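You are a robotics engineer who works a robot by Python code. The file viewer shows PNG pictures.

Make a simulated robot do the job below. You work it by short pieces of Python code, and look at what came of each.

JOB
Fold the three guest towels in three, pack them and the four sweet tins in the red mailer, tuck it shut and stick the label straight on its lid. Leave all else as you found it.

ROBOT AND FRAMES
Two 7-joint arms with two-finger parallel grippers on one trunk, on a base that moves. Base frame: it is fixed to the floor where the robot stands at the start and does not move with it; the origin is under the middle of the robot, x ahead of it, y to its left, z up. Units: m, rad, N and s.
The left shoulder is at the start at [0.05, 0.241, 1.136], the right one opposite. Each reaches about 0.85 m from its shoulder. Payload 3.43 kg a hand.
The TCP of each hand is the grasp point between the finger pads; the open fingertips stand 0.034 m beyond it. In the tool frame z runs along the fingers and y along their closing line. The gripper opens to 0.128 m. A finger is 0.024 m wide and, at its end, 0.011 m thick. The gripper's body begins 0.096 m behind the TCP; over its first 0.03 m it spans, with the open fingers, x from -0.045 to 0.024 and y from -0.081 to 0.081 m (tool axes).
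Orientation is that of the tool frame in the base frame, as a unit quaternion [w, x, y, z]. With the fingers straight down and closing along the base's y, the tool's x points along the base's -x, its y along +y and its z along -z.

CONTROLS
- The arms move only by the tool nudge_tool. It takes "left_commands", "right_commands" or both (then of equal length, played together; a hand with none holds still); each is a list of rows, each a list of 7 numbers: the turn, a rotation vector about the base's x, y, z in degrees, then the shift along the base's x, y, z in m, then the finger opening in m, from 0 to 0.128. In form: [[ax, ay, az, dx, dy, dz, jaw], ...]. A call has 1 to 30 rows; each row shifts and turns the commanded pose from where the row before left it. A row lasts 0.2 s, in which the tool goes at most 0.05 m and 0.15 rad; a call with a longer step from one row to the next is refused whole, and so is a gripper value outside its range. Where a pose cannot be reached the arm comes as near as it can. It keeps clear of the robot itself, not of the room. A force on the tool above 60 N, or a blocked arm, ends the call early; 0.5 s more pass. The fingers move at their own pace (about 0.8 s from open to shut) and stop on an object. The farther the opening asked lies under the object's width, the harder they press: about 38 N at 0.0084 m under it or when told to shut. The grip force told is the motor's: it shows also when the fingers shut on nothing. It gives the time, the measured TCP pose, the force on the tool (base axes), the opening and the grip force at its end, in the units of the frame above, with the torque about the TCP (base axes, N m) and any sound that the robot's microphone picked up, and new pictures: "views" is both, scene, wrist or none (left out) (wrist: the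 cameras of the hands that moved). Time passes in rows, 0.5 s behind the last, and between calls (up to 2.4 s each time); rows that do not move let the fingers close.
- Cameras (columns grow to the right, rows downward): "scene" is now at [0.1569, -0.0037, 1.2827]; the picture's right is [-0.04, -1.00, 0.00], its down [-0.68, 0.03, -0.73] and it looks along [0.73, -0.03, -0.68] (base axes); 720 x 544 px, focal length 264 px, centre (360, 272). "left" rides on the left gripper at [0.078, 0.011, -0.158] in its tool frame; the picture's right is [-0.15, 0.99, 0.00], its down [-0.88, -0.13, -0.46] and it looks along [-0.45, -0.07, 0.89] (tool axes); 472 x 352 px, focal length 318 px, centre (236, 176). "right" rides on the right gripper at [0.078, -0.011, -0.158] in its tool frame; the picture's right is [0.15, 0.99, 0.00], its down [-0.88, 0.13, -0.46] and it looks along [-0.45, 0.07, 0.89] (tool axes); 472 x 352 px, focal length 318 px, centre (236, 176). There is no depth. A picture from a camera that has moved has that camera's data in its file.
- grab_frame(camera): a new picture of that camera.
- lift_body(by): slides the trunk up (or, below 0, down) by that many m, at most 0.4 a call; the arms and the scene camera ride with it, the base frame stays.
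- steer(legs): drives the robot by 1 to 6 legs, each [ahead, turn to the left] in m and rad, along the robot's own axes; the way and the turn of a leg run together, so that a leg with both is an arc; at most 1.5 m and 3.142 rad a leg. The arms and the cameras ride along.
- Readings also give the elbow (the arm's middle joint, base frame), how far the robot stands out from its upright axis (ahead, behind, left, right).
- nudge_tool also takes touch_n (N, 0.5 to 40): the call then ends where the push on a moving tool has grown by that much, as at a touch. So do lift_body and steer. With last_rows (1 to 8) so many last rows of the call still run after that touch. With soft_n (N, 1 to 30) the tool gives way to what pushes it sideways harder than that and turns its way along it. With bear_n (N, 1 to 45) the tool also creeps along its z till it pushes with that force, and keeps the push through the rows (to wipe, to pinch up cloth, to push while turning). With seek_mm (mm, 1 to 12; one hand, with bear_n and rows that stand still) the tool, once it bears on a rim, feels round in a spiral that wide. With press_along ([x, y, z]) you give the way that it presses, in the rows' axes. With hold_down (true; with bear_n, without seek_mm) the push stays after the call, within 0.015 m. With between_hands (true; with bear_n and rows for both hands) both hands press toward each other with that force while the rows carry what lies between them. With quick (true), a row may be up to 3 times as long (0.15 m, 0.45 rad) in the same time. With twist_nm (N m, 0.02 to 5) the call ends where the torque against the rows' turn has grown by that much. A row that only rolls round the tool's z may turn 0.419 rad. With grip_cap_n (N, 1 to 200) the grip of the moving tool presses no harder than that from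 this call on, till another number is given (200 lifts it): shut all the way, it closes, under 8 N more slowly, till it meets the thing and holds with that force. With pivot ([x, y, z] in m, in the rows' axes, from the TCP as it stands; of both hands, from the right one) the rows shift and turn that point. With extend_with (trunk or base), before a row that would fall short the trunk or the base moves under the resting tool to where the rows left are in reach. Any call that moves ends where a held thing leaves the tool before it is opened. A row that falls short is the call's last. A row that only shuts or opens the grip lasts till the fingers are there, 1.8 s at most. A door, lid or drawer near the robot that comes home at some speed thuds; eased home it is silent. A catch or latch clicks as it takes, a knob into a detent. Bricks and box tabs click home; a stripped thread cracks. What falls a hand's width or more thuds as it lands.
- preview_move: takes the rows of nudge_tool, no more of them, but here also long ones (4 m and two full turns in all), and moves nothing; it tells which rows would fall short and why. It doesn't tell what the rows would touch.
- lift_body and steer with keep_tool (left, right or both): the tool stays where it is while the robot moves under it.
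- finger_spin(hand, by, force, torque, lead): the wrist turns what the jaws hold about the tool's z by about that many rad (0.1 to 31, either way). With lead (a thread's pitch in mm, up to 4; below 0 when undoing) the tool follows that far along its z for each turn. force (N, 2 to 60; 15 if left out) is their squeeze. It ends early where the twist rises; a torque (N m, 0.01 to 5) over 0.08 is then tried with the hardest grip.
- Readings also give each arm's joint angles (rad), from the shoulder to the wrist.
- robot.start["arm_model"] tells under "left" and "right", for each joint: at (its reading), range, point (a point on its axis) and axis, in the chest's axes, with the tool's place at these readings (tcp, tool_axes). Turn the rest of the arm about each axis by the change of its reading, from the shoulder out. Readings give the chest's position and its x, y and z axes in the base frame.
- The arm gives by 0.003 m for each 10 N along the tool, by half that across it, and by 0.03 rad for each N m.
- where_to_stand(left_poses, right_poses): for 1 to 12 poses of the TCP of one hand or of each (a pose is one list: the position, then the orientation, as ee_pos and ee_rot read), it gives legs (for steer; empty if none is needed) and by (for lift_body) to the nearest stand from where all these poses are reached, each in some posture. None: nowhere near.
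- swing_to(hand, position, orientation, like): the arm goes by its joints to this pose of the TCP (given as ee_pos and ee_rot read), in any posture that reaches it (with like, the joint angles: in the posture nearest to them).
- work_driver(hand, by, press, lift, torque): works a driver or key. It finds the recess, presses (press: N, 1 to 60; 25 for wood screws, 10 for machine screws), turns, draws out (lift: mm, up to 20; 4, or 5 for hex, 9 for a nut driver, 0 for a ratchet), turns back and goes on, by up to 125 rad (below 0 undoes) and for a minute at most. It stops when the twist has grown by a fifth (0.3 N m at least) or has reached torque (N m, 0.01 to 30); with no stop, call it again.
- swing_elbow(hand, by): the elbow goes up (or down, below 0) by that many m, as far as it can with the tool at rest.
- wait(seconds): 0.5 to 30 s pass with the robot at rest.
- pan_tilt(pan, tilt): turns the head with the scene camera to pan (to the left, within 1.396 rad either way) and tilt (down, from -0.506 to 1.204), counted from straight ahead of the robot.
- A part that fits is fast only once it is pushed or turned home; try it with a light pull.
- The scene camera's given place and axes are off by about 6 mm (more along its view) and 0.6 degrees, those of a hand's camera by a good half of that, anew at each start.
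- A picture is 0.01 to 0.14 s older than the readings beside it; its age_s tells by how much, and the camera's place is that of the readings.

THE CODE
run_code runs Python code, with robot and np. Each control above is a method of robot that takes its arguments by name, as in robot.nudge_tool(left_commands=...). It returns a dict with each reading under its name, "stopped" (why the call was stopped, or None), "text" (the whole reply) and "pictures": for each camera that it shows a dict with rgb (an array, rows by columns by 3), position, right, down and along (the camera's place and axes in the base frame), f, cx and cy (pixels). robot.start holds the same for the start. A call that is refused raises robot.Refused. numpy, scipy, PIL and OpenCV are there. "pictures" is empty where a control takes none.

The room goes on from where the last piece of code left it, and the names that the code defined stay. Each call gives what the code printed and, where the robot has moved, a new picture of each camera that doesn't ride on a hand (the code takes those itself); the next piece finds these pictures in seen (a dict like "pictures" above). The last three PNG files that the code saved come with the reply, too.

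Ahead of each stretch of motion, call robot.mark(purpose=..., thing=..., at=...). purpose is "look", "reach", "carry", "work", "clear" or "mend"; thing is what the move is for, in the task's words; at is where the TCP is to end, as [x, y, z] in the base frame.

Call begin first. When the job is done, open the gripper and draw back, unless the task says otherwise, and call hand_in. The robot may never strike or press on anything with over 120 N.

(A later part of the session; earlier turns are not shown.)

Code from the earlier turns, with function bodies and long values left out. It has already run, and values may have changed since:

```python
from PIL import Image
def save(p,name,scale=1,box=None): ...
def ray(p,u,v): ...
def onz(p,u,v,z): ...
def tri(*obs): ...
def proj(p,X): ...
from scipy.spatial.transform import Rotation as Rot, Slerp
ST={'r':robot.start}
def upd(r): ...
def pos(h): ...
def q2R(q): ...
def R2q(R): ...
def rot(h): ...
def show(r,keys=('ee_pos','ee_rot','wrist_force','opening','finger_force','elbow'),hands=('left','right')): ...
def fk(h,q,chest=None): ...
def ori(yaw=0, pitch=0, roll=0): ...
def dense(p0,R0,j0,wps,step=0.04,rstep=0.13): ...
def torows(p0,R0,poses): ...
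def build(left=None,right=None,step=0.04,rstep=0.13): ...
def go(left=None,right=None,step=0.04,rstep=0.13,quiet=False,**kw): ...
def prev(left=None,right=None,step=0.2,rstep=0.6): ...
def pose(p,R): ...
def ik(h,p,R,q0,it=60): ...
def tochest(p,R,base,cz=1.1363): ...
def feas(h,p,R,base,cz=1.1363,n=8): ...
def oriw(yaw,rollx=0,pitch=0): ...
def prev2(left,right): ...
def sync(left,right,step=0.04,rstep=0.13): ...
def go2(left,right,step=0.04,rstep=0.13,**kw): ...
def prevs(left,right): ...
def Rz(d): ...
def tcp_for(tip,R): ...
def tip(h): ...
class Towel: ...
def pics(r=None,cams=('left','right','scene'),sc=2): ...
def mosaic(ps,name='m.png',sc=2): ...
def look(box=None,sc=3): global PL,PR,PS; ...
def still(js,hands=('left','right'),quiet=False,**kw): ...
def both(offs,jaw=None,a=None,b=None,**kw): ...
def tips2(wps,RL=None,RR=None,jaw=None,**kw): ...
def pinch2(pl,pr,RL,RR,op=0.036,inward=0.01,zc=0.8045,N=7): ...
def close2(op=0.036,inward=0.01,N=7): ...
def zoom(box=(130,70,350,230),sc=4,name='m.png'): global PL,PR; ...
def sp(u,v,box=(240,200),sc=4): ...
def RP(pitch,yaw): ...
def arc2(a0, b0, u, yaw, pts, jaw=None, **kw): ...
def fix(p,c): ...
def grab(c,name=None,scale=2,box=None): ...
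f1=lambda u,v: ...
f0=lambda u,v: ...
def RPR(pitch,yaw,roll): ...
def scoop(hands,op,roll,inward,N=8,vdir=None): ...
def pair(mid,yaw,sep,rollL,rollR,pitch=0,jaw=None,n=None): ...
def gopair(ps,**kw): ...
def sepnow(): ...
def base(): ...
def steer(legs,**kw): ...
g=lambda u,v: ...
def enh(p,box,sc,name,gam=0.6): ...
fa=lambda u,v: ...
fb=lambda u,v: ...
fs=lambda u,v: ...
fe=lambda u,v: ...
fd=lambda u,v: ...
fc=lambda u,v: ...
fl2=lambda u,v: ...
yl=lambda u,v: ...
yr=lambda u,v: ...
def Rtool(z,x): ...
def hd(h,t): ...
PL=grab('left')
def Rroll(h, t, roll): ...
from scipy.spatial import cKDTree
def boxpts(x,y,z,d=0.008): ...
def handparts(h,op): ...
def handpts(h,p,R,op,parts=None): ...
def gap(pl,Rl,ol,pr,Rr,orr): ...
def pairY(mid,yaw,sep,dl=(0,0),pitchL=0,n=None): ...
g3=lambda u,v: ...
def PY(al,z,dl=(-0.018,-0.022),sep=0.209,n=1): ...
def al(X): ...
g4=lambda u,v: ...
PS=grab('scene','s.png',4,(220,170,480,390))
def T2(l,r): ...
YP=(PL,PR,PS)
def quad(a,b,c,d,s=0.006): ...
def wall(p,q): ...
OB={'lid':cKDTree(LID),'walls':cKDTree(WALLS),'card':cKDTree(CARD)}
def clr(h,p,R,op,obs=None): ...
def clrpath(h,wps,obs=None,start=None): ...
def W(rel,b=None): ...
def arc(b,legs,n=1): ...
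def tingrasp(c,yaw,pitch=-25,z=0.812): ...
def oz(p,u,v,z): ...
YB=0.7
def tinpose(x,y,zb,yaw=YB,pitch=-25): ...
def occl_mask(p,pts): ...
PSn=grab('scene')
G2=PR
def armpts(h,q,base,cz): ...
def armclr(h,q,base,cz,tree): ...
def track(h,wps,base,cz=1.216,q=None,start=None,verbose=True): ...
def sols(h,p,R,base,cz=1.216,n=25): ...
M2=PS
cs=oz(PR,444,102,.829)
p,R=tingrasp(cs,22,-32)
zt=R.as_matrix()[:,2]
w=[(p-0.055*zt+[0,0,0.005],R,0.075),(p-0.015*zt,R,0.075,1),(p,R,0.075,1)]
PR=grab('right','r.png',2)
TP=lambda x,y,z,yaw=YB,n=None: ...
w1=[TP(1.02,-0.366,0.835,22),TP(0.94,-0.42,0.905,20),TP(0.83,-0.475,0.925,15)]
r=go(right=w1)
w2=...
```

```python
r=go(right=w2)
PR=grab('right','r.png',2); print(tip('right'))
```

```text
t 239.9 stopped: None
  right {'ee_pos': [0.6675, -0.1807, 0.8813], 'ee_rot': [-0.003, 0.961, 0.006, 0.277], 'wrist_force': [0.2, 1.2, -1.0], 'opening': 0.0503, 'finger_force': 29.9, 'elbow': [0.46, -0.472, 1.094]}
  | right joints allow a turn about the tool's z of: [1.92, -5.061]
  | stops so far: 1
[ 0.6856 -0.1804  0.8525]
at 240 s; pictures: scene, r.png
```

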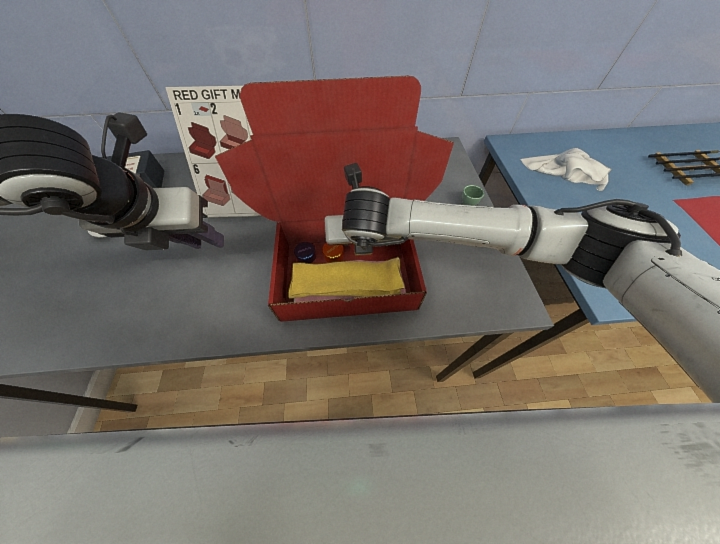

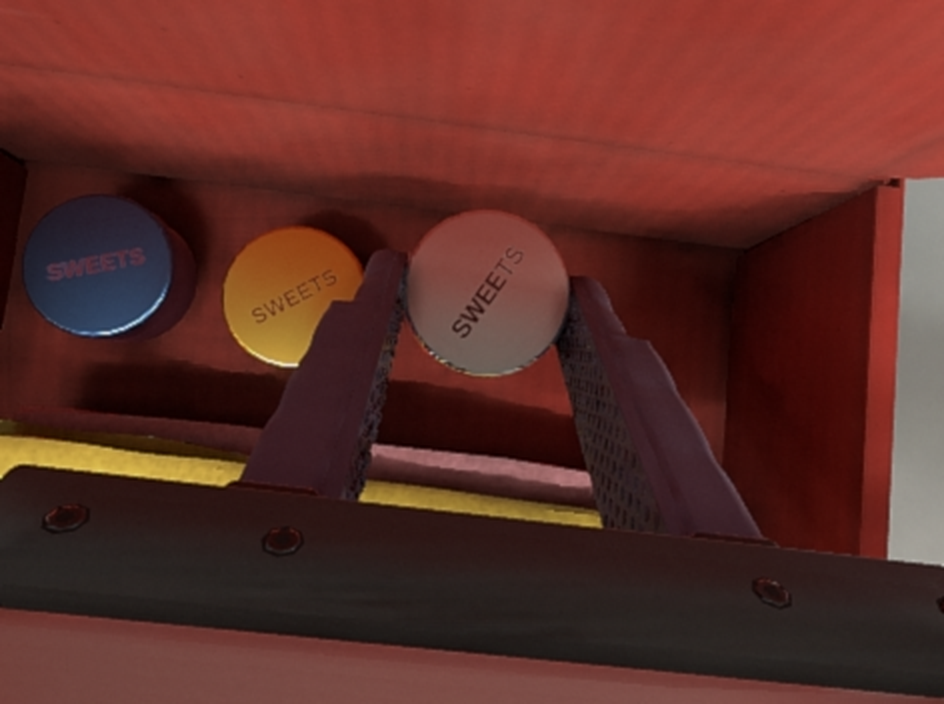

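```python
cb=oz(PR,98,266,.832);cg=oz(PR,294,296,.832); c3=oz(PR,488,292,tip('right')[2]+0.017)
print(cb,cg,c3,cg[1]-c3[1],'right wall floor',oz(PR,738,250,.804),oz(PR,725,450,.804),'rim',oz(PR,876,187,.886),oz(PR,860,550,.886))
if cg[1]-c3[1]>0.0635:
    r=go(right=[TP(0.681,-0.180,0.816,n=1),TP(0.680,-0.1735,0.8035,n=1)],touch_n=7)
    print(tip('right'))
    PR=grab('right','r.png',2)
```

```text
[ 0.6801 -0.0489  0.832 ] [ 0.6797 -0.1162  0.832 ] [ 0.6843 -0.1812  0.8695] 0.065 right wall floor [ 0.7303 -0.2876  0.804 ] [ 0.6467 -0.2906  0.804 ] rim [ 0.7289 -0.2882  0.886 ] [ 0.6251 -0.2921  0.886 ]
t 241.8 stopped: None
  right {'ee_pos': [0.6658, -0.1739, 0.8436], 'ee_rot': [-0.003, 0.961, 0.006, 0.276], 'wrist_force': [1.0, -0.2, -1.2], 'opening': 0.0503, 'finger_force': 30.3, 'elbow': [0.454, -0.462, 1.076]}
  | right joints allow a turn about the tool's z of: [1.92, -5.061]
  | stops so far: 1
[ 0.6838 -0.1736  0.8148]
at 242 s; pictures: scene, r.png
```

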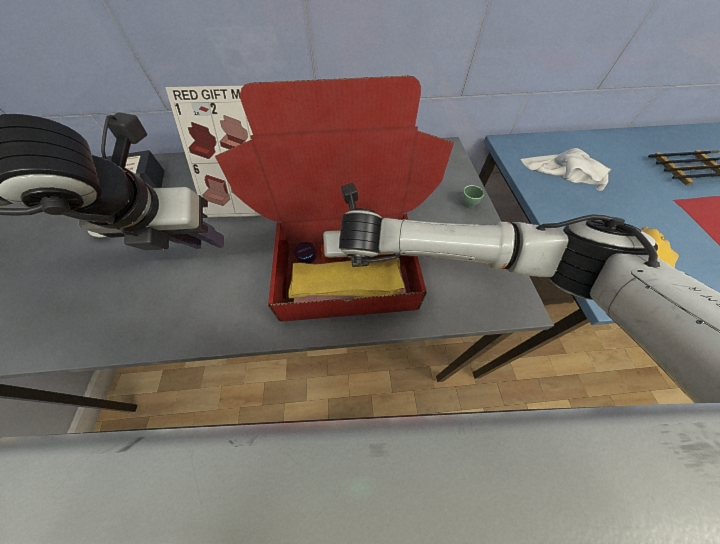

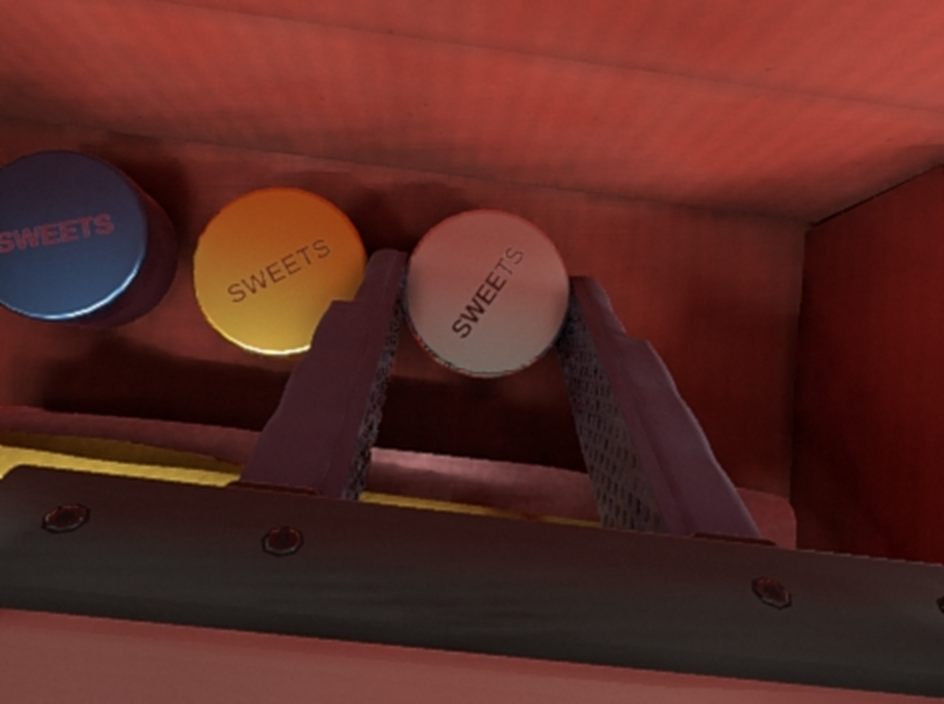

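```python
robot.mark(purpose='clear',thing='silver sweet tin',at=[0.635,-0.19,0.945])
still([0.057,0.057],hands=('right',),quiet=True)
p0=pos('right'); R=rot('right'); zt=R.as_matrix()[:,2]
w1=[(p0-0.035*zt+[0.008,0,0.003],None,None,1),(p0+[-0.03,-0.02,0.10],None,None)]
p,R=tingrasp([0.711,-0.5075],YB); zt=R.as_matrix()[:,2]
w2=[([0.635,-0.33,0.955],RP(-28,YB),0.07),([0.655,-0.44,0.935],R,0.075),(p-0.05*zt+[0,0,0.005],R,0.075),(p-0.015*zt,R,0.075,1),(p,R,0.075,1)]
print(clrpath('right',[(w[0],w[1],w[2] or 0.057) for w in w1+w2]))
go(right=w1,quiet=True)
robot.mark(purpose='reach',thing='green sweet tin',at=[float(x) for x in p.round(3)])
go(right=w2)
PR=grab('right','r.png',2)
```

```text
{'lid': (0.051, 'f+'), 'walls': (0.027, 'f+'), 'card': (0.152, 'f+')}
t 246.4 stopped: None
  right {'ee_pos': [0.7008, -0.5078, 0.8418], 'ee_rot': [-0.003, 0.976, 0.007, 0.218], 'wrist_force': [0.4, -0.3, 0.0], 'opening': 0.0733, 'finger_force': 0.0, 'elbow': [0.342, -0.646, 1.128]}
  | right joints allow a turn about the tool's z of: [2.443, -3.84]
  | stops so far: 1
at 246 s; pictures: scene, r.png
```

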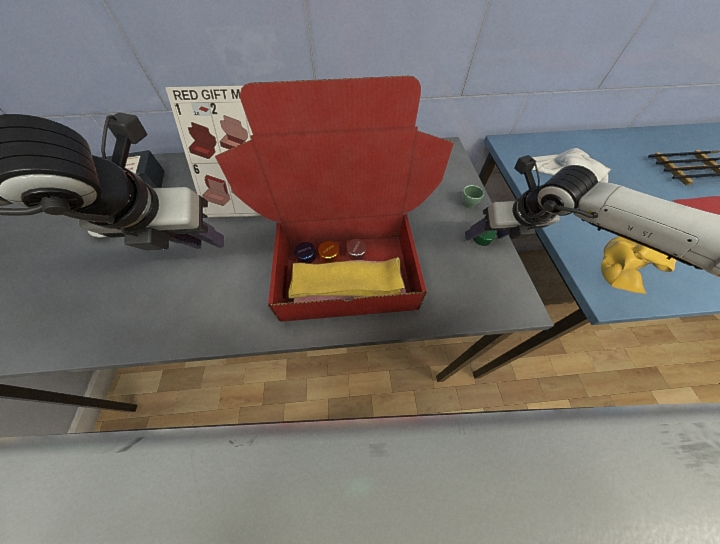

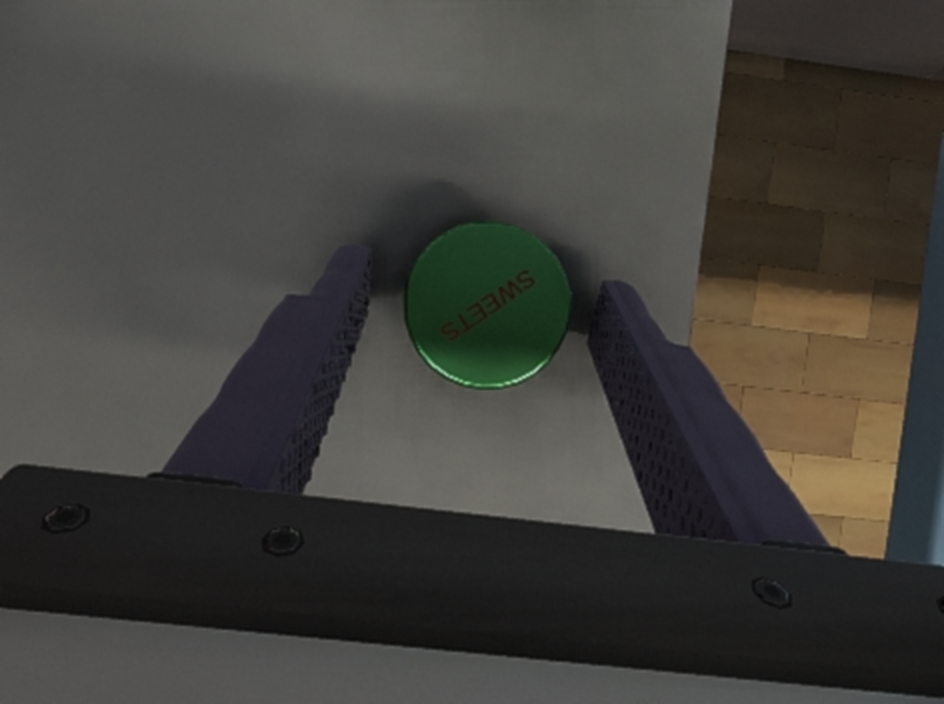

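```python
r=still([0.056,0.043,0.043],hands=('right',))
assert 0.044<r['right_opening']<0.053
robot.mark(purpose='carry',thing='green sweet tin',at=[0.671,-0.239,0.846])
TP=lambda x,y,z,yaw=YB,n=None: (*tinpose(x,y,z,yaw,-25),None,n)
wr=[TP(0.703,-0.498,0.84),TP(0.662,-0.40,0.912),TP(0.655,-0.31,0.92),TP(0.67,-0.245,0.905),TP(0.680,-0.2395,0.872),TP(0.681,-0.2395,0.842,n=1)]
print(clrpath('right',[(w[0],w[1],0.0505) for w in wr]))
r=go(right=wr)
PR=grab('right','r.png',2); print(tip('right'))
```

```text
t 247.7 stopped: None
  right {'ee_pos': [0.7008, -0.508, 0.8428], 'wrist_force': [0.4, -1.0, -0.3], 'opening': 0.0503, 'finger_force': 33.2}
  | right joints allow a turn about the tool's z of: [2.443, -3.84]
  | stops so far: 1
{'lid': (0.034, 'cam'), 'walls': (0.007, 'f+'), 'card': (0.153, 'f-')}
t 250.8 stopped: None
  right {'ee_pos': [0.6714, -0.2388, 0.8833], 'ee_rot': [-0.002, 0.976, 0.007, 0.216], 'wrist_force': [1.3, -1.0, -0.4], 'opening': 0.0503, 'finger_force': 34.4, 'elbow': [0.449, -0.515, 1.106]}
  | right joints allow a turn about the tool's z of: [2.269, -4.712]
  | stops so far: 1
[ 0.6857 -0.2386  0.8525]
at 251 s; pictures: scene, r.png
```

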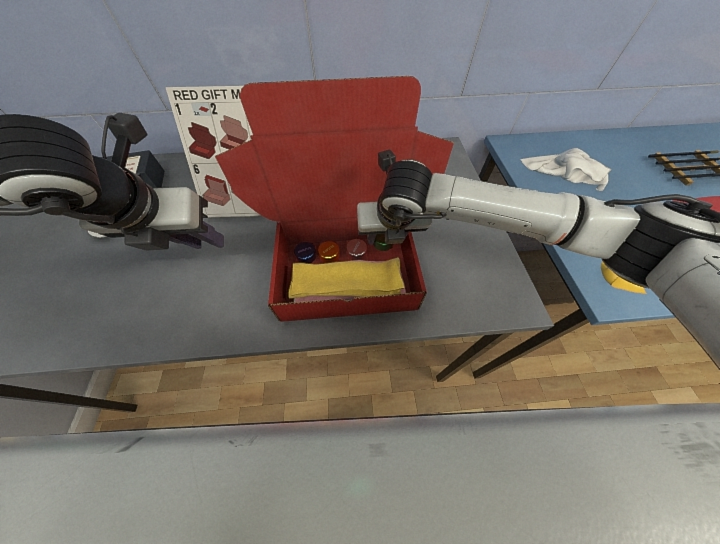

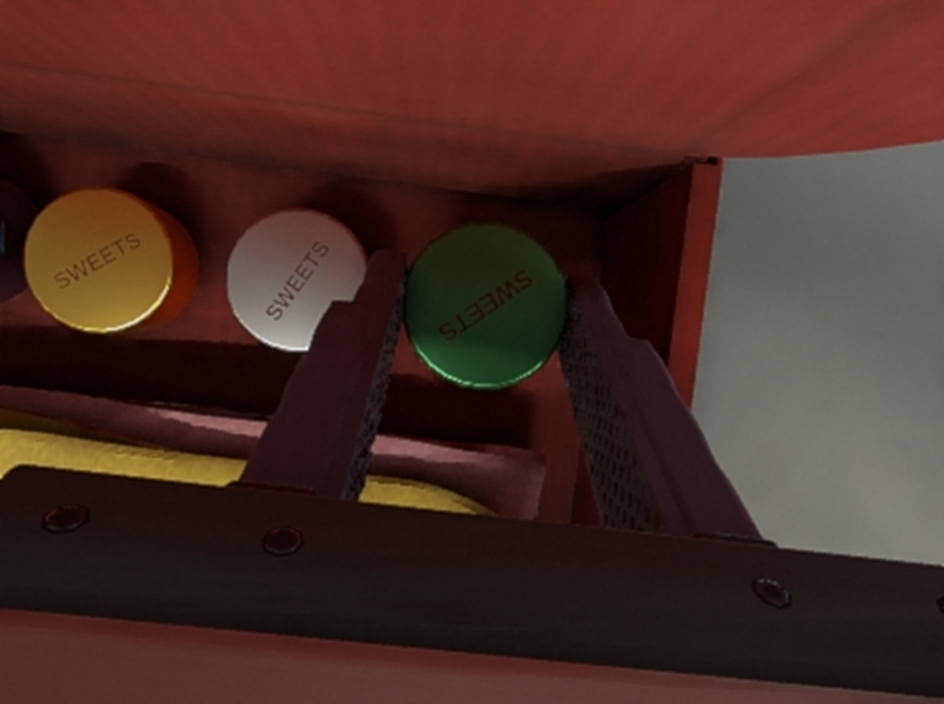

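```python
c3=oz(PR,298,280,.832); c4=oz(PR,486,305,tip('right')[2]+0.017)
print(c3,c4,c3[1]-c4[1])
if c3[1]-c4[1]>0.063:
    r=go(right=[TP(0.681,-0.2395,0.8035,n=2)],touch_n=7)
    print(tip('right'))
    PR=grab('right','r.png',2)
```

```text
[ 0.6827 -0.1749  0.832 ] [ 0.6824 -0.2393  0.8695] 0.06440000000000001
t 252.6 stopped: None
  right {'ee_pos': [0.6702, -0.2399, 0.8459], 'ee_rot': [-0.002, 0.976, 0.007, 0.216], 'wrist_force': [-0.4, 0.4, -0.4], 'opening': 0.0503, 'finger_force': 34.0, 'elbow': [0.444, -0.512, 1.092]}
  | right joints allow a turn about the tool's z of: [2.094, -4.712]
  | stops so far: 1
[ 0.6845 -0.2397  0.8151]
at 253 s; pictures: scene, r.png
```

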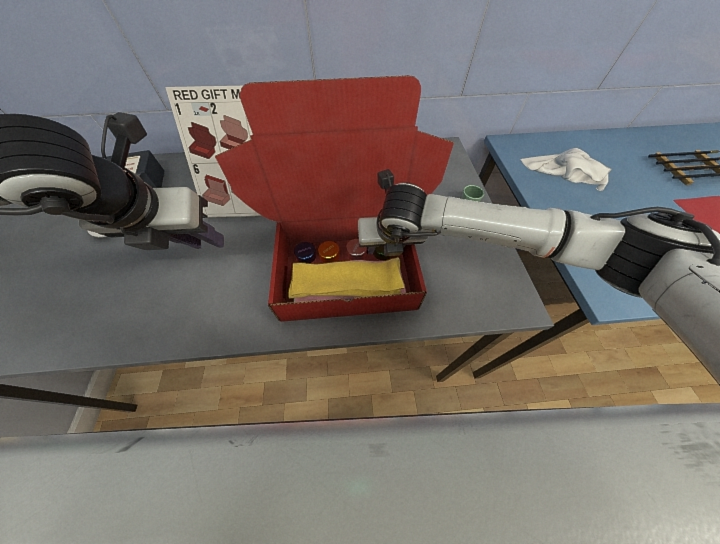

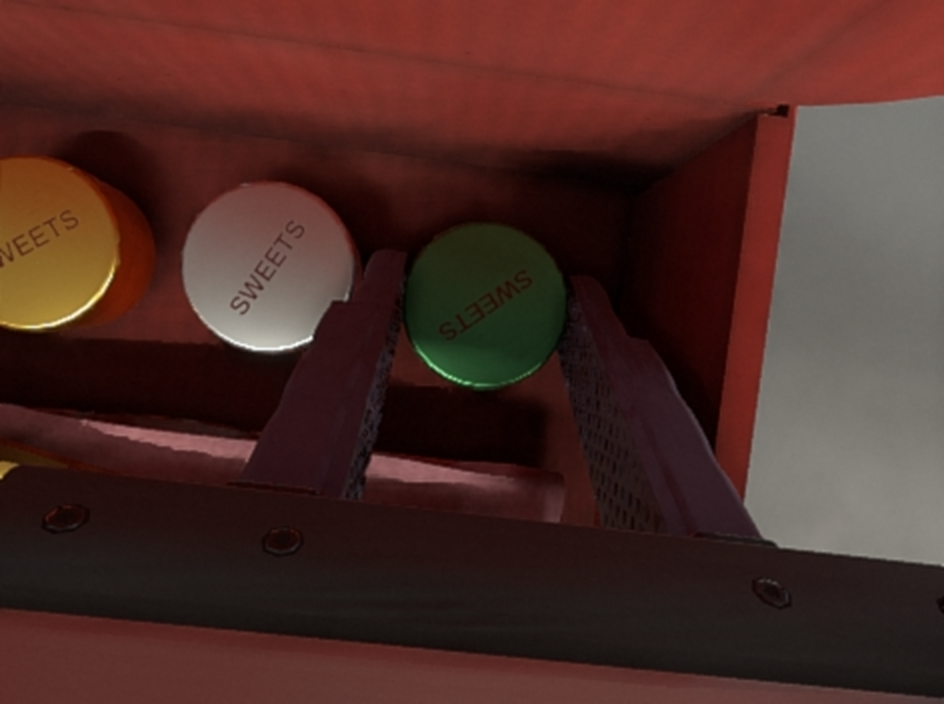

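```python
M3=grab('scene')
def crop(p,box,sc,g=0.8):
    im=Image.fromarray(p['rgb']).crop(box).resize(((box[2]-box[0])*sc,(box[3]-box[1])*sc),Image.LANCZOS); return im.point(lambda x:int(255*(x/255)**g))
crop(M2,(340,90,690,420),4).save('a.png')
crop(PSn,(200,60,470,330),5).save('b.png')
crop(YP[2],(290,30,520,320),5).save('c.png')
print(M2['position'],PSn['position'],YP[2]['position'])
```

```text
[ 0.355  -0.0702  1.3437] [ 0.2819 -0.1584  1.3431] [0.3517 0.2078 1.3429]
at 253 s; pictures: a.png, b.png, c.png
```

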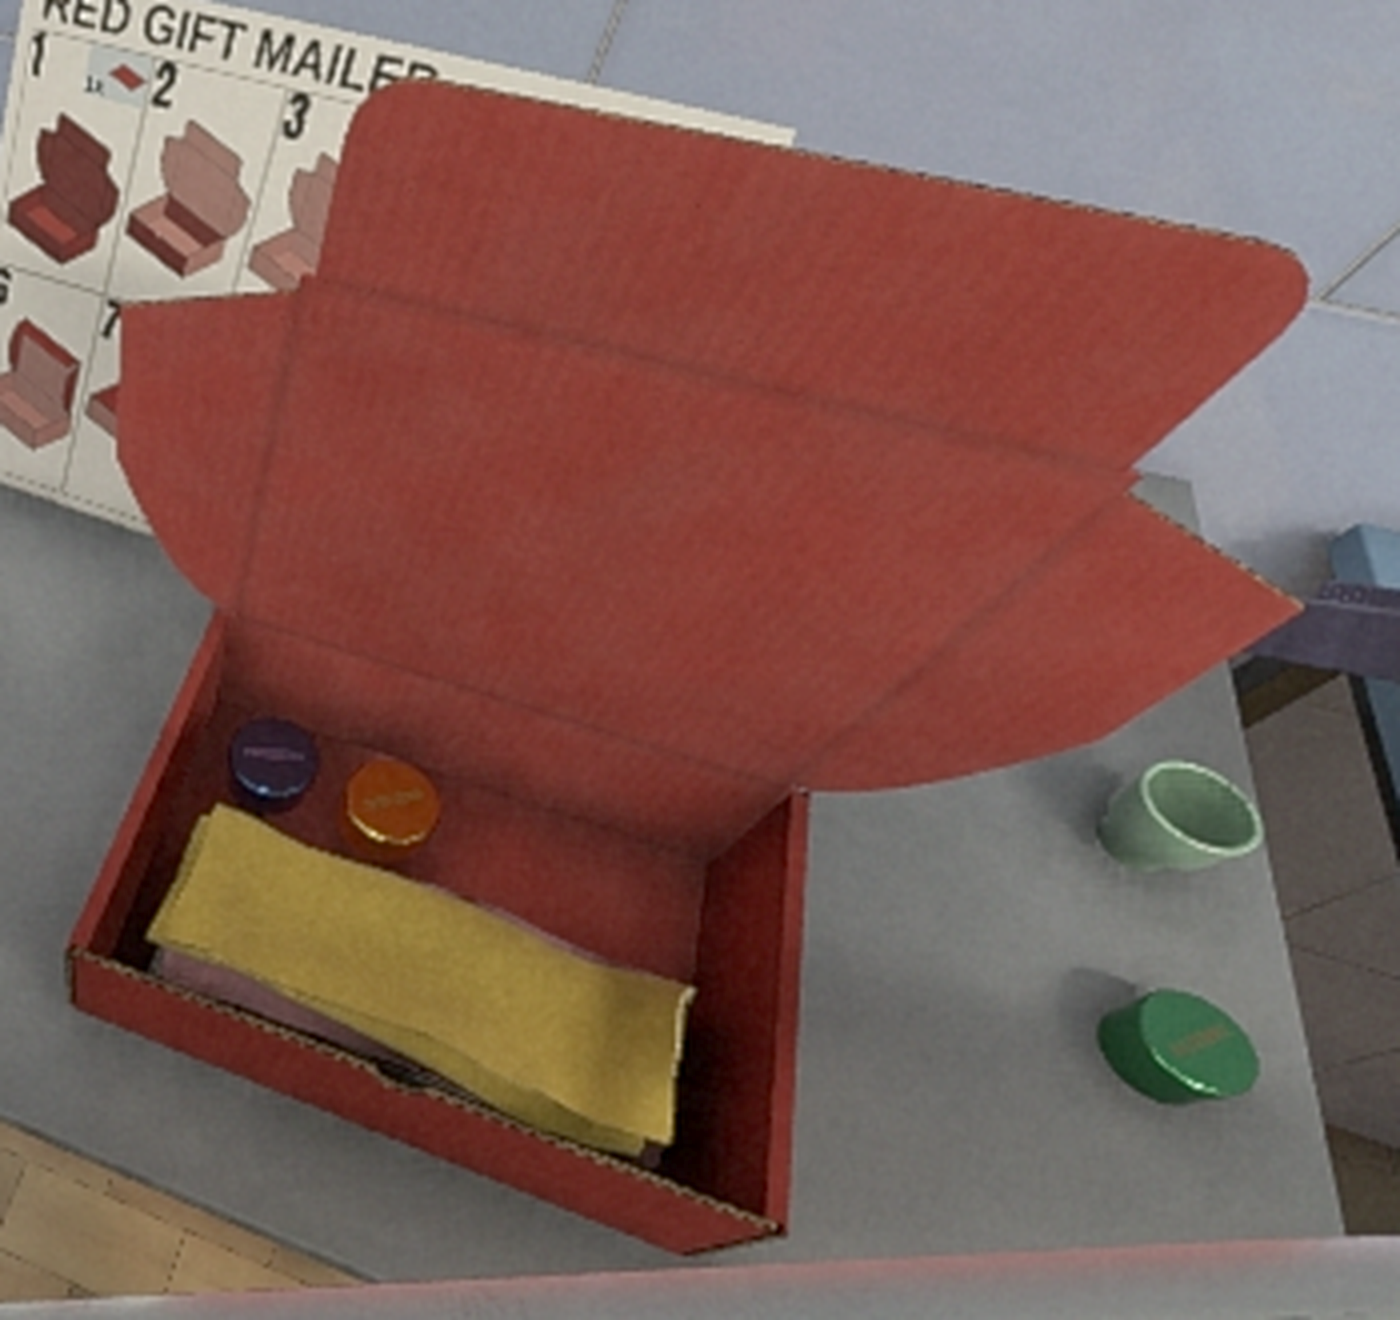

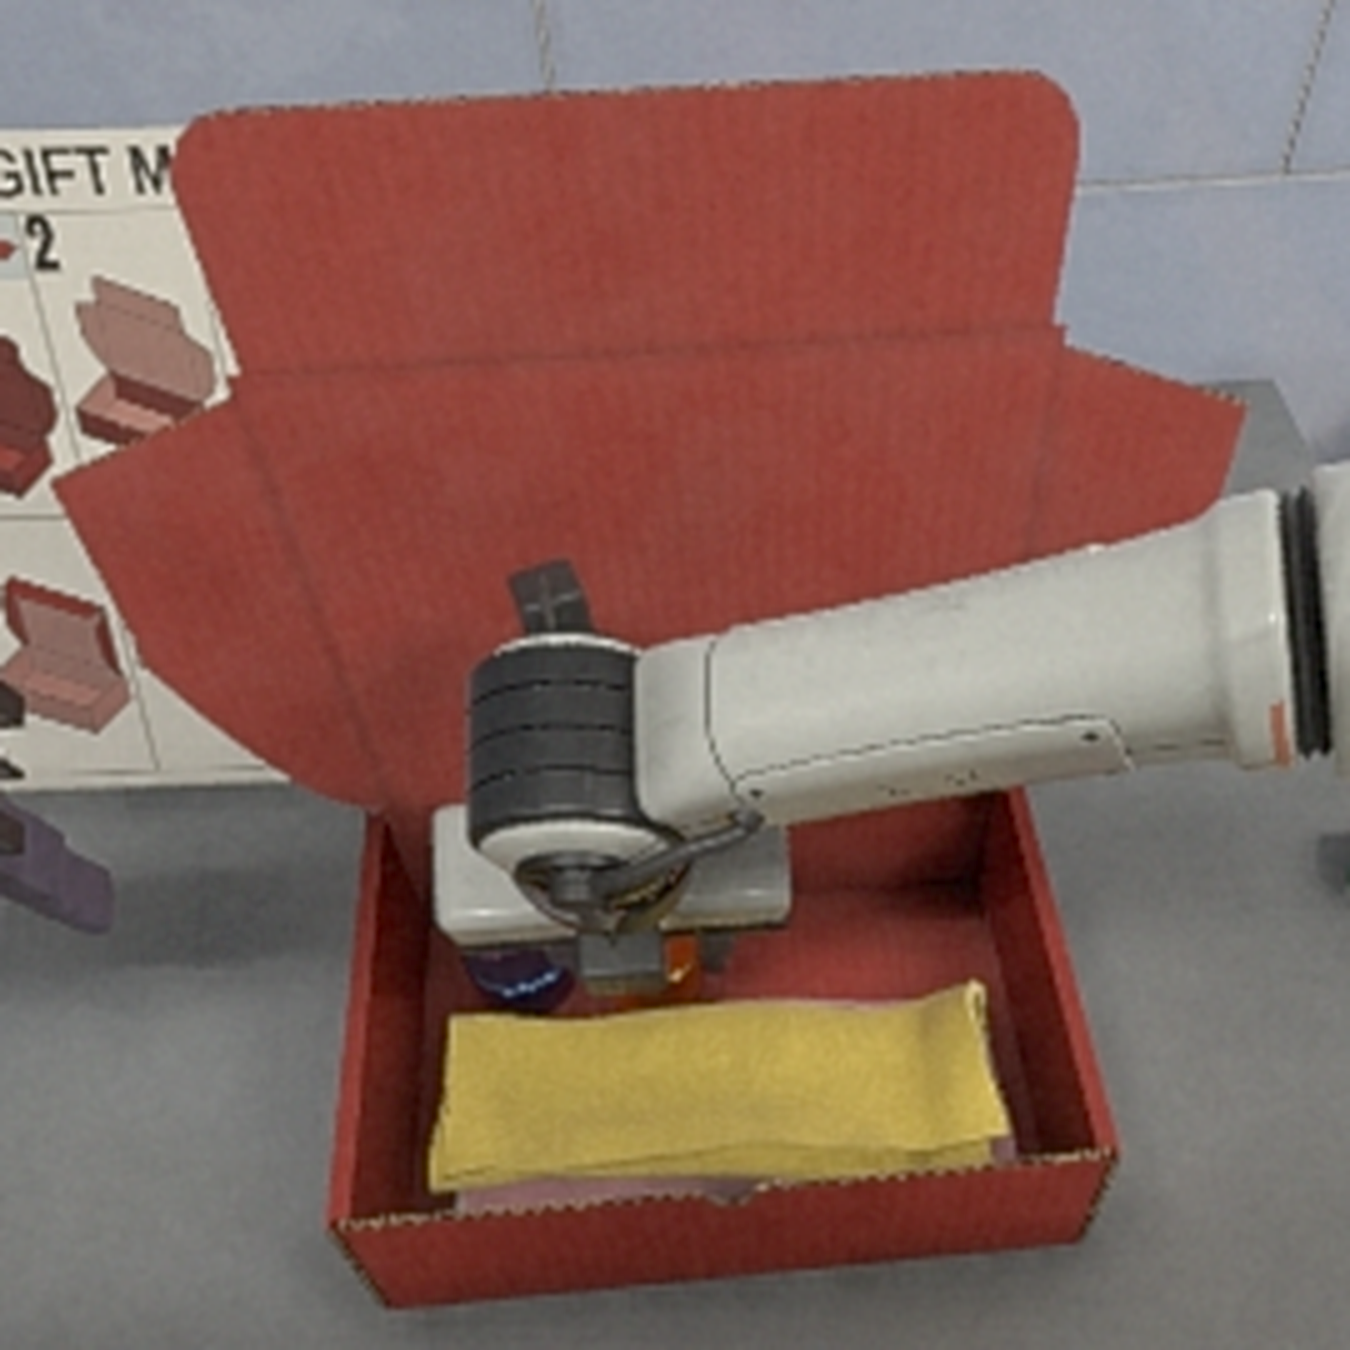

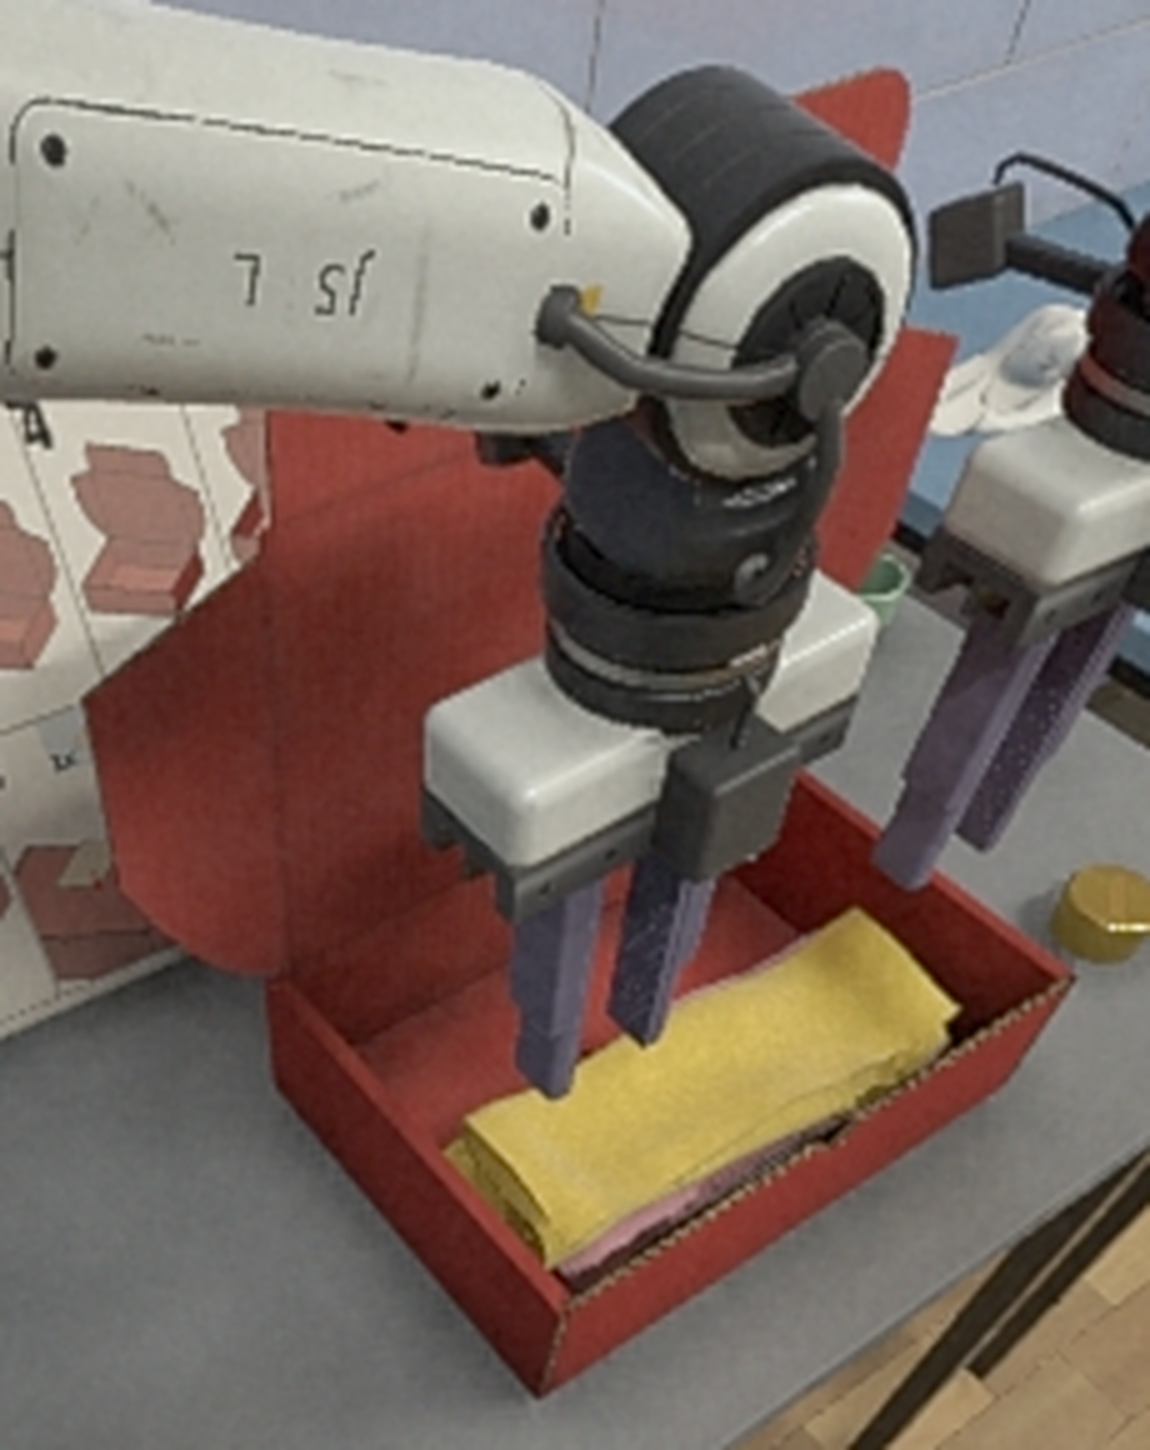

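```python
a_=lambda u,v:(M2,340+u/4,90+v/4); b_=lambda u,v:(PSn,200+u/5,60+v/5); c_=lambda u,v:(YP[2],290+u/5,30+v/5)
PT={'Lwing':[a_(122,305),b_(53,483),c_(84,700)],'Lbend':[a_(118,455),b_(140,660),c_(122,890)],'lidTL':[a_(302,275),b_(228,378),c_(262,530)],'lidTR':[a_(1140,472),b_(1067,326)],
'Rwing':[a_(1303,606),b_(1246,402),c_(958,338)],'rimFL':[a_(72,948),b_(330,1222),c_(562,1305)],'rimFR':[a_(787,1232),b_(1118,1152),c_(1075,978)],'rimBL':[a_(218,608),b_(367,812),c_(268,983)],
'flapTR':[a_(1255,237),b_(1020,70),c_(880,68)]}
BO=np.array([0.7275,-0.1435,0.885]); BR=Rz(1.8)
toB=lambda X:BR.inv().apply(np.array(X)-BO); frB=lambda X:BR.apply(np.array(X,float))+BO
for k,o in PT.items():
    x,e=tri(*o); print(k,x.round(4),toB(x).round(4),e)
def onplane(o,xb=0.0):
    p,u,v=o; O,d=ray(p,u,v); O=toB(O); d=BR.inv().apply(d); return (O+d*(xb-O[0])/d[0]).round(4)
print('on the plane of the hinge')
for k in ('Lwing','Lbend','lidTL','lidTR','Rwing','flapTR','rimBL'): print(k,[onplane(o) for o in PT[k]])
print([onplane(a_(*q)) for q in [(420,80),(1108,738),(1000,767),(930,783),(850,792),(1130,492),(1130,468)]])
```

```text
Lwing [0.7226 0.0713 1.0621] [0.0018 0.2148 0.1771] [0.0014, 0.0011, 0.0008]
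Lbend [0.7199 0.0716 0.9818] [-0.0008  0.2153  0.0968] [0.0011, 0.0033, 0.0032]
lidTL [ 0.7232 -0.0019  1.0965] [0.0002 0.1417 0.2115] [0.001, 0.0009, 0.0002]
lidTR [ 0.7378 -0.2883  1.0934] [ 0.0057 -0.1451  0.2084] [0.0001, 0.0001]
Rwing [ 0.7305 -0.3576  1.0658] [-0.0037 -0.2141  0.1808] [0.0006, 0.001, 0.0005]
rimFL [0.5128 0.0026 0.8886] [-0.21    0.1528  0.0036] [0.0007, 0.001, 0.0004]
rimFR [ 0.5182 -0.3013  0.8893] [-0.2141 -0.1512  0.0043] [0.0009, 0.0012, 0.0015]
rimBL [0.7241 0.0092 0.8872] [0.0014 0.1528 0.0022] [0.0015, 0.0017, 0.003]
flapTR [ 0.7298 -0.2575  1.1738] [-0.0013 -0.114   0.2888] [0.0021, 0.0014, 0.0008]
on the plane of the hinge
Lwing [array([0.    , 0.2154, 0.1793]), array([0.    , 0.2128, 0.1782]), array([0.    , 0.2152, 0.1776])]
Lbend [array([0.    , 0.2145, 0.0958]), array([0.    , 0.215 , 0.1004]), array([0.    , 0.2149, 0.0917])]
lidTL [array([0.    , 0.1427, 0.2118]), array([0.    , 0.1408, 0.2114]), array([0.    , 0.1416, 0.2116])]
lidTR [array([-0.    , -0.1415,  0.2121]), array([ 0.    , -0.1432,  0.2117])]
Rwing [array([ 0.    , -0.2168,  0.1774]), array([ 0.    , -0.2161,  0.1796]), array([ 0.    , -0.2205,  0.1773])]
flapTR [array([ 0.    , -0.1125,  0.2881]), array([ 0.    , -0.1158,  0.2882]), array([ 0.    , -0.1168,  0.2883])]
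rimBL [array([0.    , 0.1527, 0.0062]), array([0.    , 0.1512, 0.0059]), array([ 0.    ,  0.1525, -0.0008])]
[array([0.    , 0.1177, 0.2871]), array([ 0.    , -0.2186,  0.0936]), array([ 0.    , -0.2014,  0.0593]), array([ 0.    , -0.1877,  0.0361]), array([ 0.    , -0.1664,  0.0134]), array([ 0.    , -0.1445,  0.2041]), array([ 0.    , -0.1382,  0.2126])]
at 253 s; pictures: none, as the robot has not moved
```

```python
HW=0.143; LL=0.210; FL=0.076
WP=np.array([[0.003,0],[0.013,0.023],[0.036,0.044],[0.059,0.058],[0.094,0.074],[0.177,0.074],[0.204,0]])
def lidR(th): return Rot.from_euler('y',-(90-th),degrees=True)   # lid frame (x back, y left, z along the lid) -> box frame
def lidpts(th=90,pl=0,pr=0,pf=0,s=0.005):
    out={}
    out['lid']=quad((0,HW,0),(0,-HW,0),(0,-HW,LL),(0,HW,LL),s)
    f=np.radians(pf); e=np.array([-np.sin(f),0,np.cos(f)])*FL
    out['flap']=quad((0,.139,LL),(0,-.139,LL),np.array((0,-.135,LL))+e,np.array((0,.135,LL))+e,s)
    for nm,sg,ph in (('wl',1,pl),('wr',-1,pr)):
        ph=np.radians(ph); ew=np.array([-np.sin(ph),sg*np.cos(ph),0]); P_=[]
        for ss in np.arange(0.003,0.204,s):
            wm=np.interp(ss,WP[:,0],WP[:,1]); P_+= [np.array([0,sg*HW,ss])+ew*w for w in np.linspace(0,wm,int(wm/s)+2)]
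        out[nm]=np.array(P_)
    return {k:frB(lidR(th).apply(v)) for k,v in out.items()}
def bwall(p,q): return frB(quad((*p,-.084),(*q,-.084),(*q,0.001),(*p,0.001),.004))
WALLS=np.vstack([bwall((-.2135,.1545),(-.2135,-.1545)),bwall((0,.1545),(0,-.1545))]+[bwall((-.2135,y),(0,y)) for y in (.1545,.146,-.146,-.1545)])
OB['walls']=cKDTree(WALLS); LID=np.vstack(list(lidpts().values())); OB['lid']=cKDTree(LID)
def wingpose(sg,ph,w=0.047,s=0.160,th=90,jaw=None,n=None,dx=0.0):
    p_=np.radians(ph); ew=np.array([-np.sin(p_),sg*np.cos(p_),0])
    R=BR*lidR(th)*RP(0,sg*(ph-90)); t=frB(lidR(th).apply(np.array([dx,sg*HW,s])+w*ew))
    return (tcp_for(t,R),R,jaw,n)
def bp(x,y,s,pitch,yaw,jaw=None,n=None):
    R=BR*RP(pitch,yaw); return (tcp_for(frB([x,y,s]),R),R,jaw,n)
p0=pos('right'); R=rot('right'); zt=R.as_matrix()[:,2]
w1=[(p0-0.035*zt+[0.004,0,0],R,0.057,1),(p0+[-0.035,-0.003,0.10],R,0.057)]
wr=[bp(-0.085,-0.20,0.10,-17,30,0.04),wingpose(-1,0,w=0.108,jaw=0.03)]
wl=[bp(-0.075,0.25,0.11,-17,-30,0.03),wingpose(1,0,w=0.108,jaw=0.03)]
wr.insert(1,bp(-0.04,-0.25,0.14,-7,65,0.03)); wl.insert(1,bp(-0.03,0.253,0.14,-7,-65,0.03))
print(clrpath('right',w1+wr),clrpath('left',wl))
fold=[(wingpose(1,ph,jaw=0.008),wingpose(-1,ph,jaw=0.008)) for ph in (0,45,90,135)]
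prevs([(None,None,None)]*2+wl+[f[0] for f in fold],w1+wr+[f[1] for f in fold])
for ph in (90,120,135,145):
    l,r_=wingpose(1,ph),wingpose(-1,ph); L=lidpts(90,ph,ph)
    print(ph,round(gap(l[0],l[1],0.008,r_[0],r_[1],0.008),3),clr('left',l[0],l[1],0.008,{k:cKDTree(L[k]) for k in ('lid','flap')}))
```

```text
{'lid': (0.024, 'f+'), 'walls': (0.003, 'f+'), 'card': (0.161, 'f-')} {'lid': (0.026, 'f-'), 'walls': (0.102, 'f+'), 'card': (0.201, 'f-')}
every row is in reach
90 0.146 {'lid': (0.035, 'f+'), 'flap': (0.023, 'body')}
120 0.094 {'lid': (0.018, 'f+'), 'flap': (0.004, 'body')}
135 0.087 {'lid': (0.008, 'f+'), 'flap': (0.004, 'body')}
145 0.089 {'lid': (0.002, 'f+'), 'flap': (0.001, 'f+')}
at 253 s; pictures: scene
```

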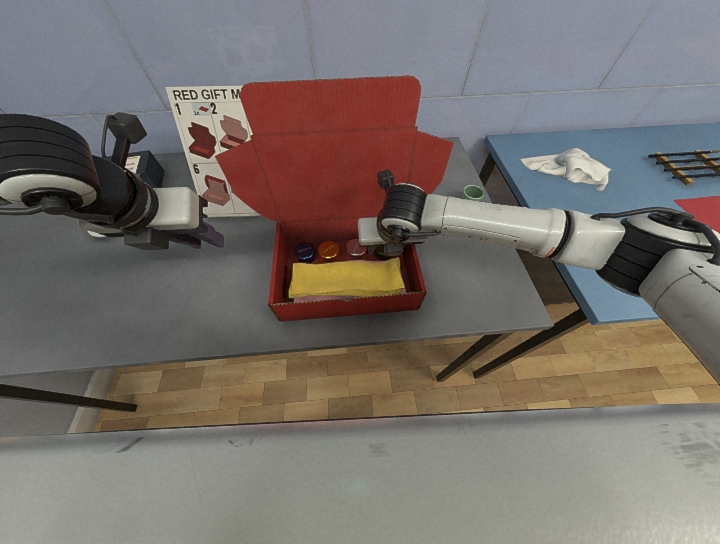

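```python
robot.mark(purpose='clear',thing='green sweet tin',at=[float(x) for x in w1[1][0].round(3)])
still([0.057,0.057],hands=('right',),quiet=True)
go(right=w1,quiet=True)
SW=0.164
wr[-1]=wingpose(-1,0,w=0.104,s=SW,jaw=0.026); wl[-1]=wingpose(1,0,w=0.104,s=SW,jaw=0.026)
robot.mark(purpose='reach',thing="wings of the red mailer's lid",at=[float(x) for x in wingpose(1,0,w=0.045,s=SW)[0].round(3)])
go2(wl,wr)
look((150,20,520,340),3)
```

```text
t 258.2 stopped: None
  left {'ee_pos': [0.7197, 0.1032, 1.0824], 'ee_rot': [0.0, 0.718, -0.696, 0.0], 'wrist_force': [-2.5, 1.1, -1.6], 'opening': 0.0265, 'finger_force': 0.0, 'elbow': [0.451, 0.238, 1.309]}
  right {'ee_pos': [0.7355, -0.3907, 1.0826], 'ee_rot': [0.001, 0.694, 0.72, 0.001], 'wrist_force': [-1.1, 0.0, -0.1], 'opening': 0.0264, 'finger_force': 0.1, 'elbow': [0.471, -0.514, 1.244]}
  | left joints allow a turn about the tool's z of: [1.92, -4.189]
  | right joints allow a turn about the tool's z of: [4.014, -1.745]
  | stops so far: 1
at 258 s; pictures: scene, l.png, r.png, s.png
```

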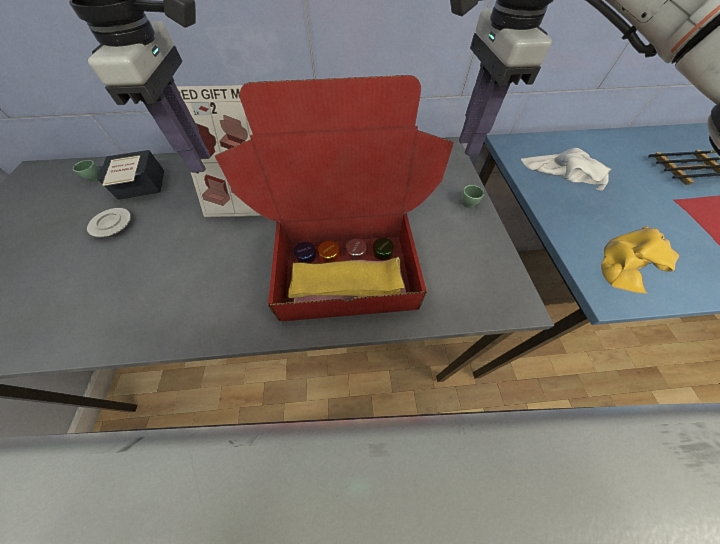

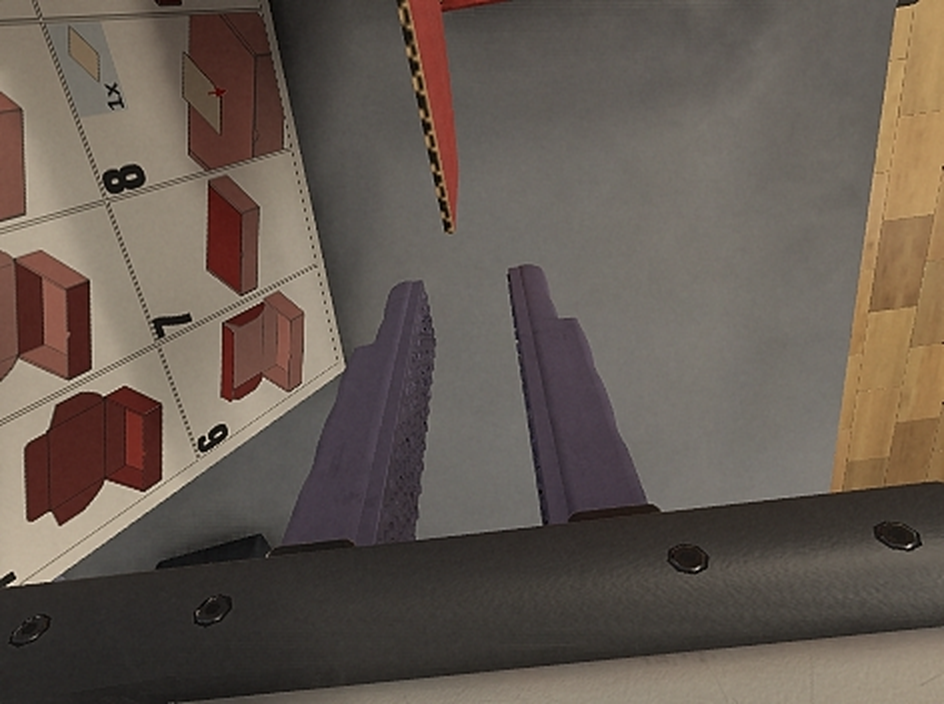

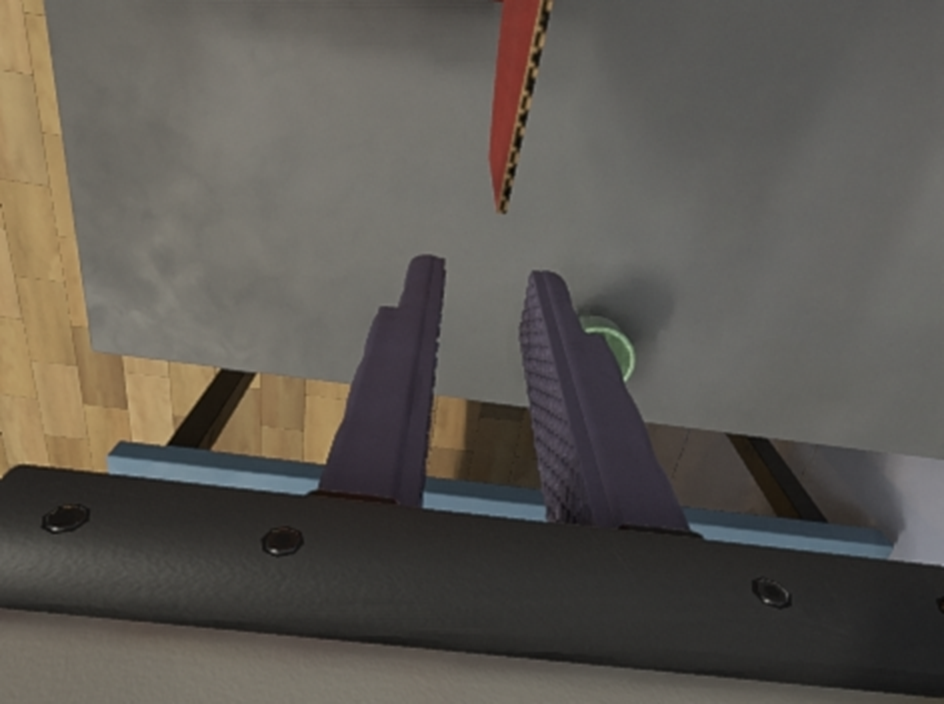

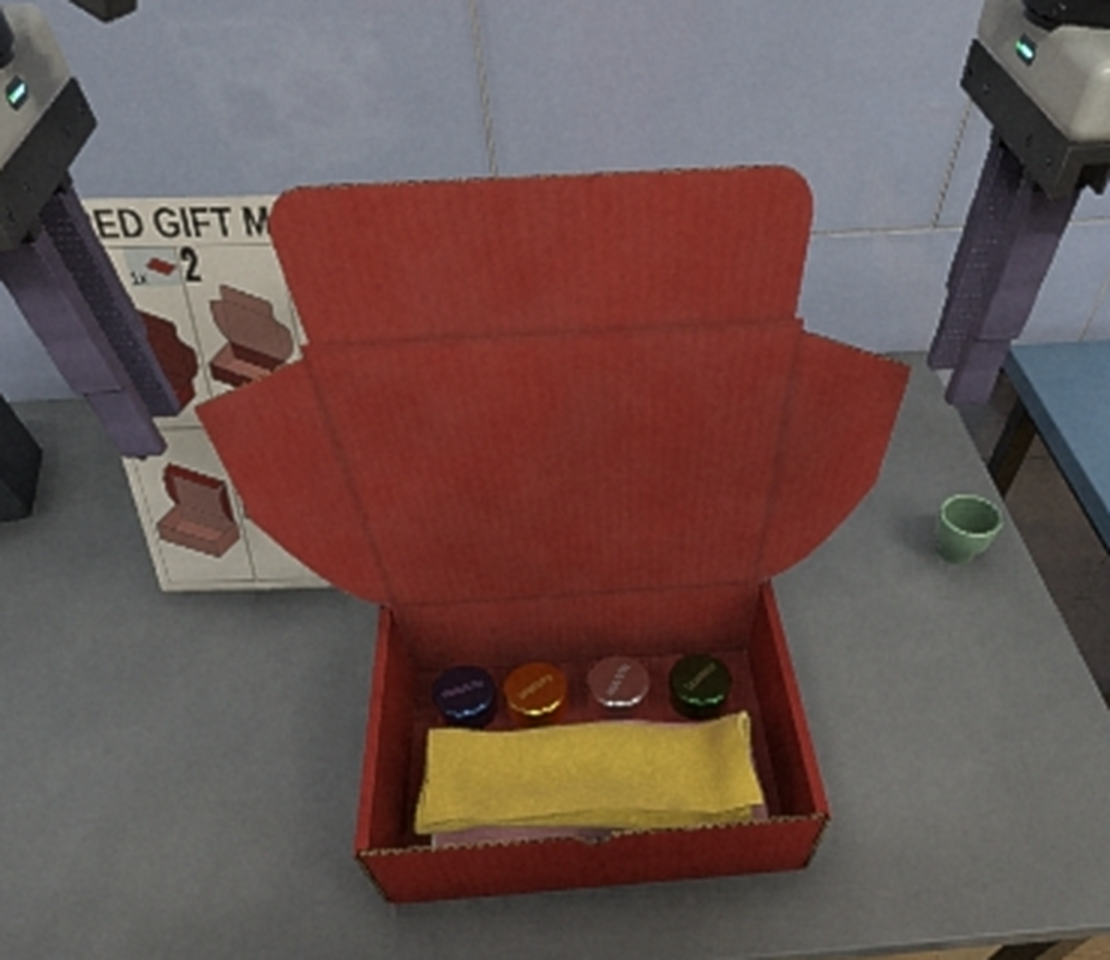

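```python
K1=(PL,PR,PS)
print('L corner',toB(oz(PL,450,233,0.885+0.177)).round(4),'L edge',toB(oz(PL,403,0,0.885+0.200)).round(4))
print('R corner',toB(oz(PR,502,212,0.885+0.177)).round(4),'R edge',toB(oz(PR,547,0,0.885+0.200)).round(4))
print(tri((PL,225,116.5),(PS,150+196/3,20+408/3)),tri((PR,251,106),(PS,150+909/3,20+368/3)))
print(toB(tip('left')).round(4),toB(tip('right')).round(4))
crop(PL,(20,0,160,110),8).rotate(-90,expand=True).save('m.png')
```

```text
L corner [0.0037 0.2201 0.177 ] L edge [0.0037 0.1614 0.2   ]
R corner [-0.0004 -0.2177  0.177 ] R edge [-0.0005 -0.1648  0.2   ]
(array([0.7252, 0.0744, 1.0608]), [0.0026, 0.0026]) (array([ 0.7341, -0.3598,  1.0629]), [0.001, 0.001])
[-0.      0.2468  0.1634] [ 0.0003 -0.2473  0.1636]
at 258 s; pictures: m.png
```

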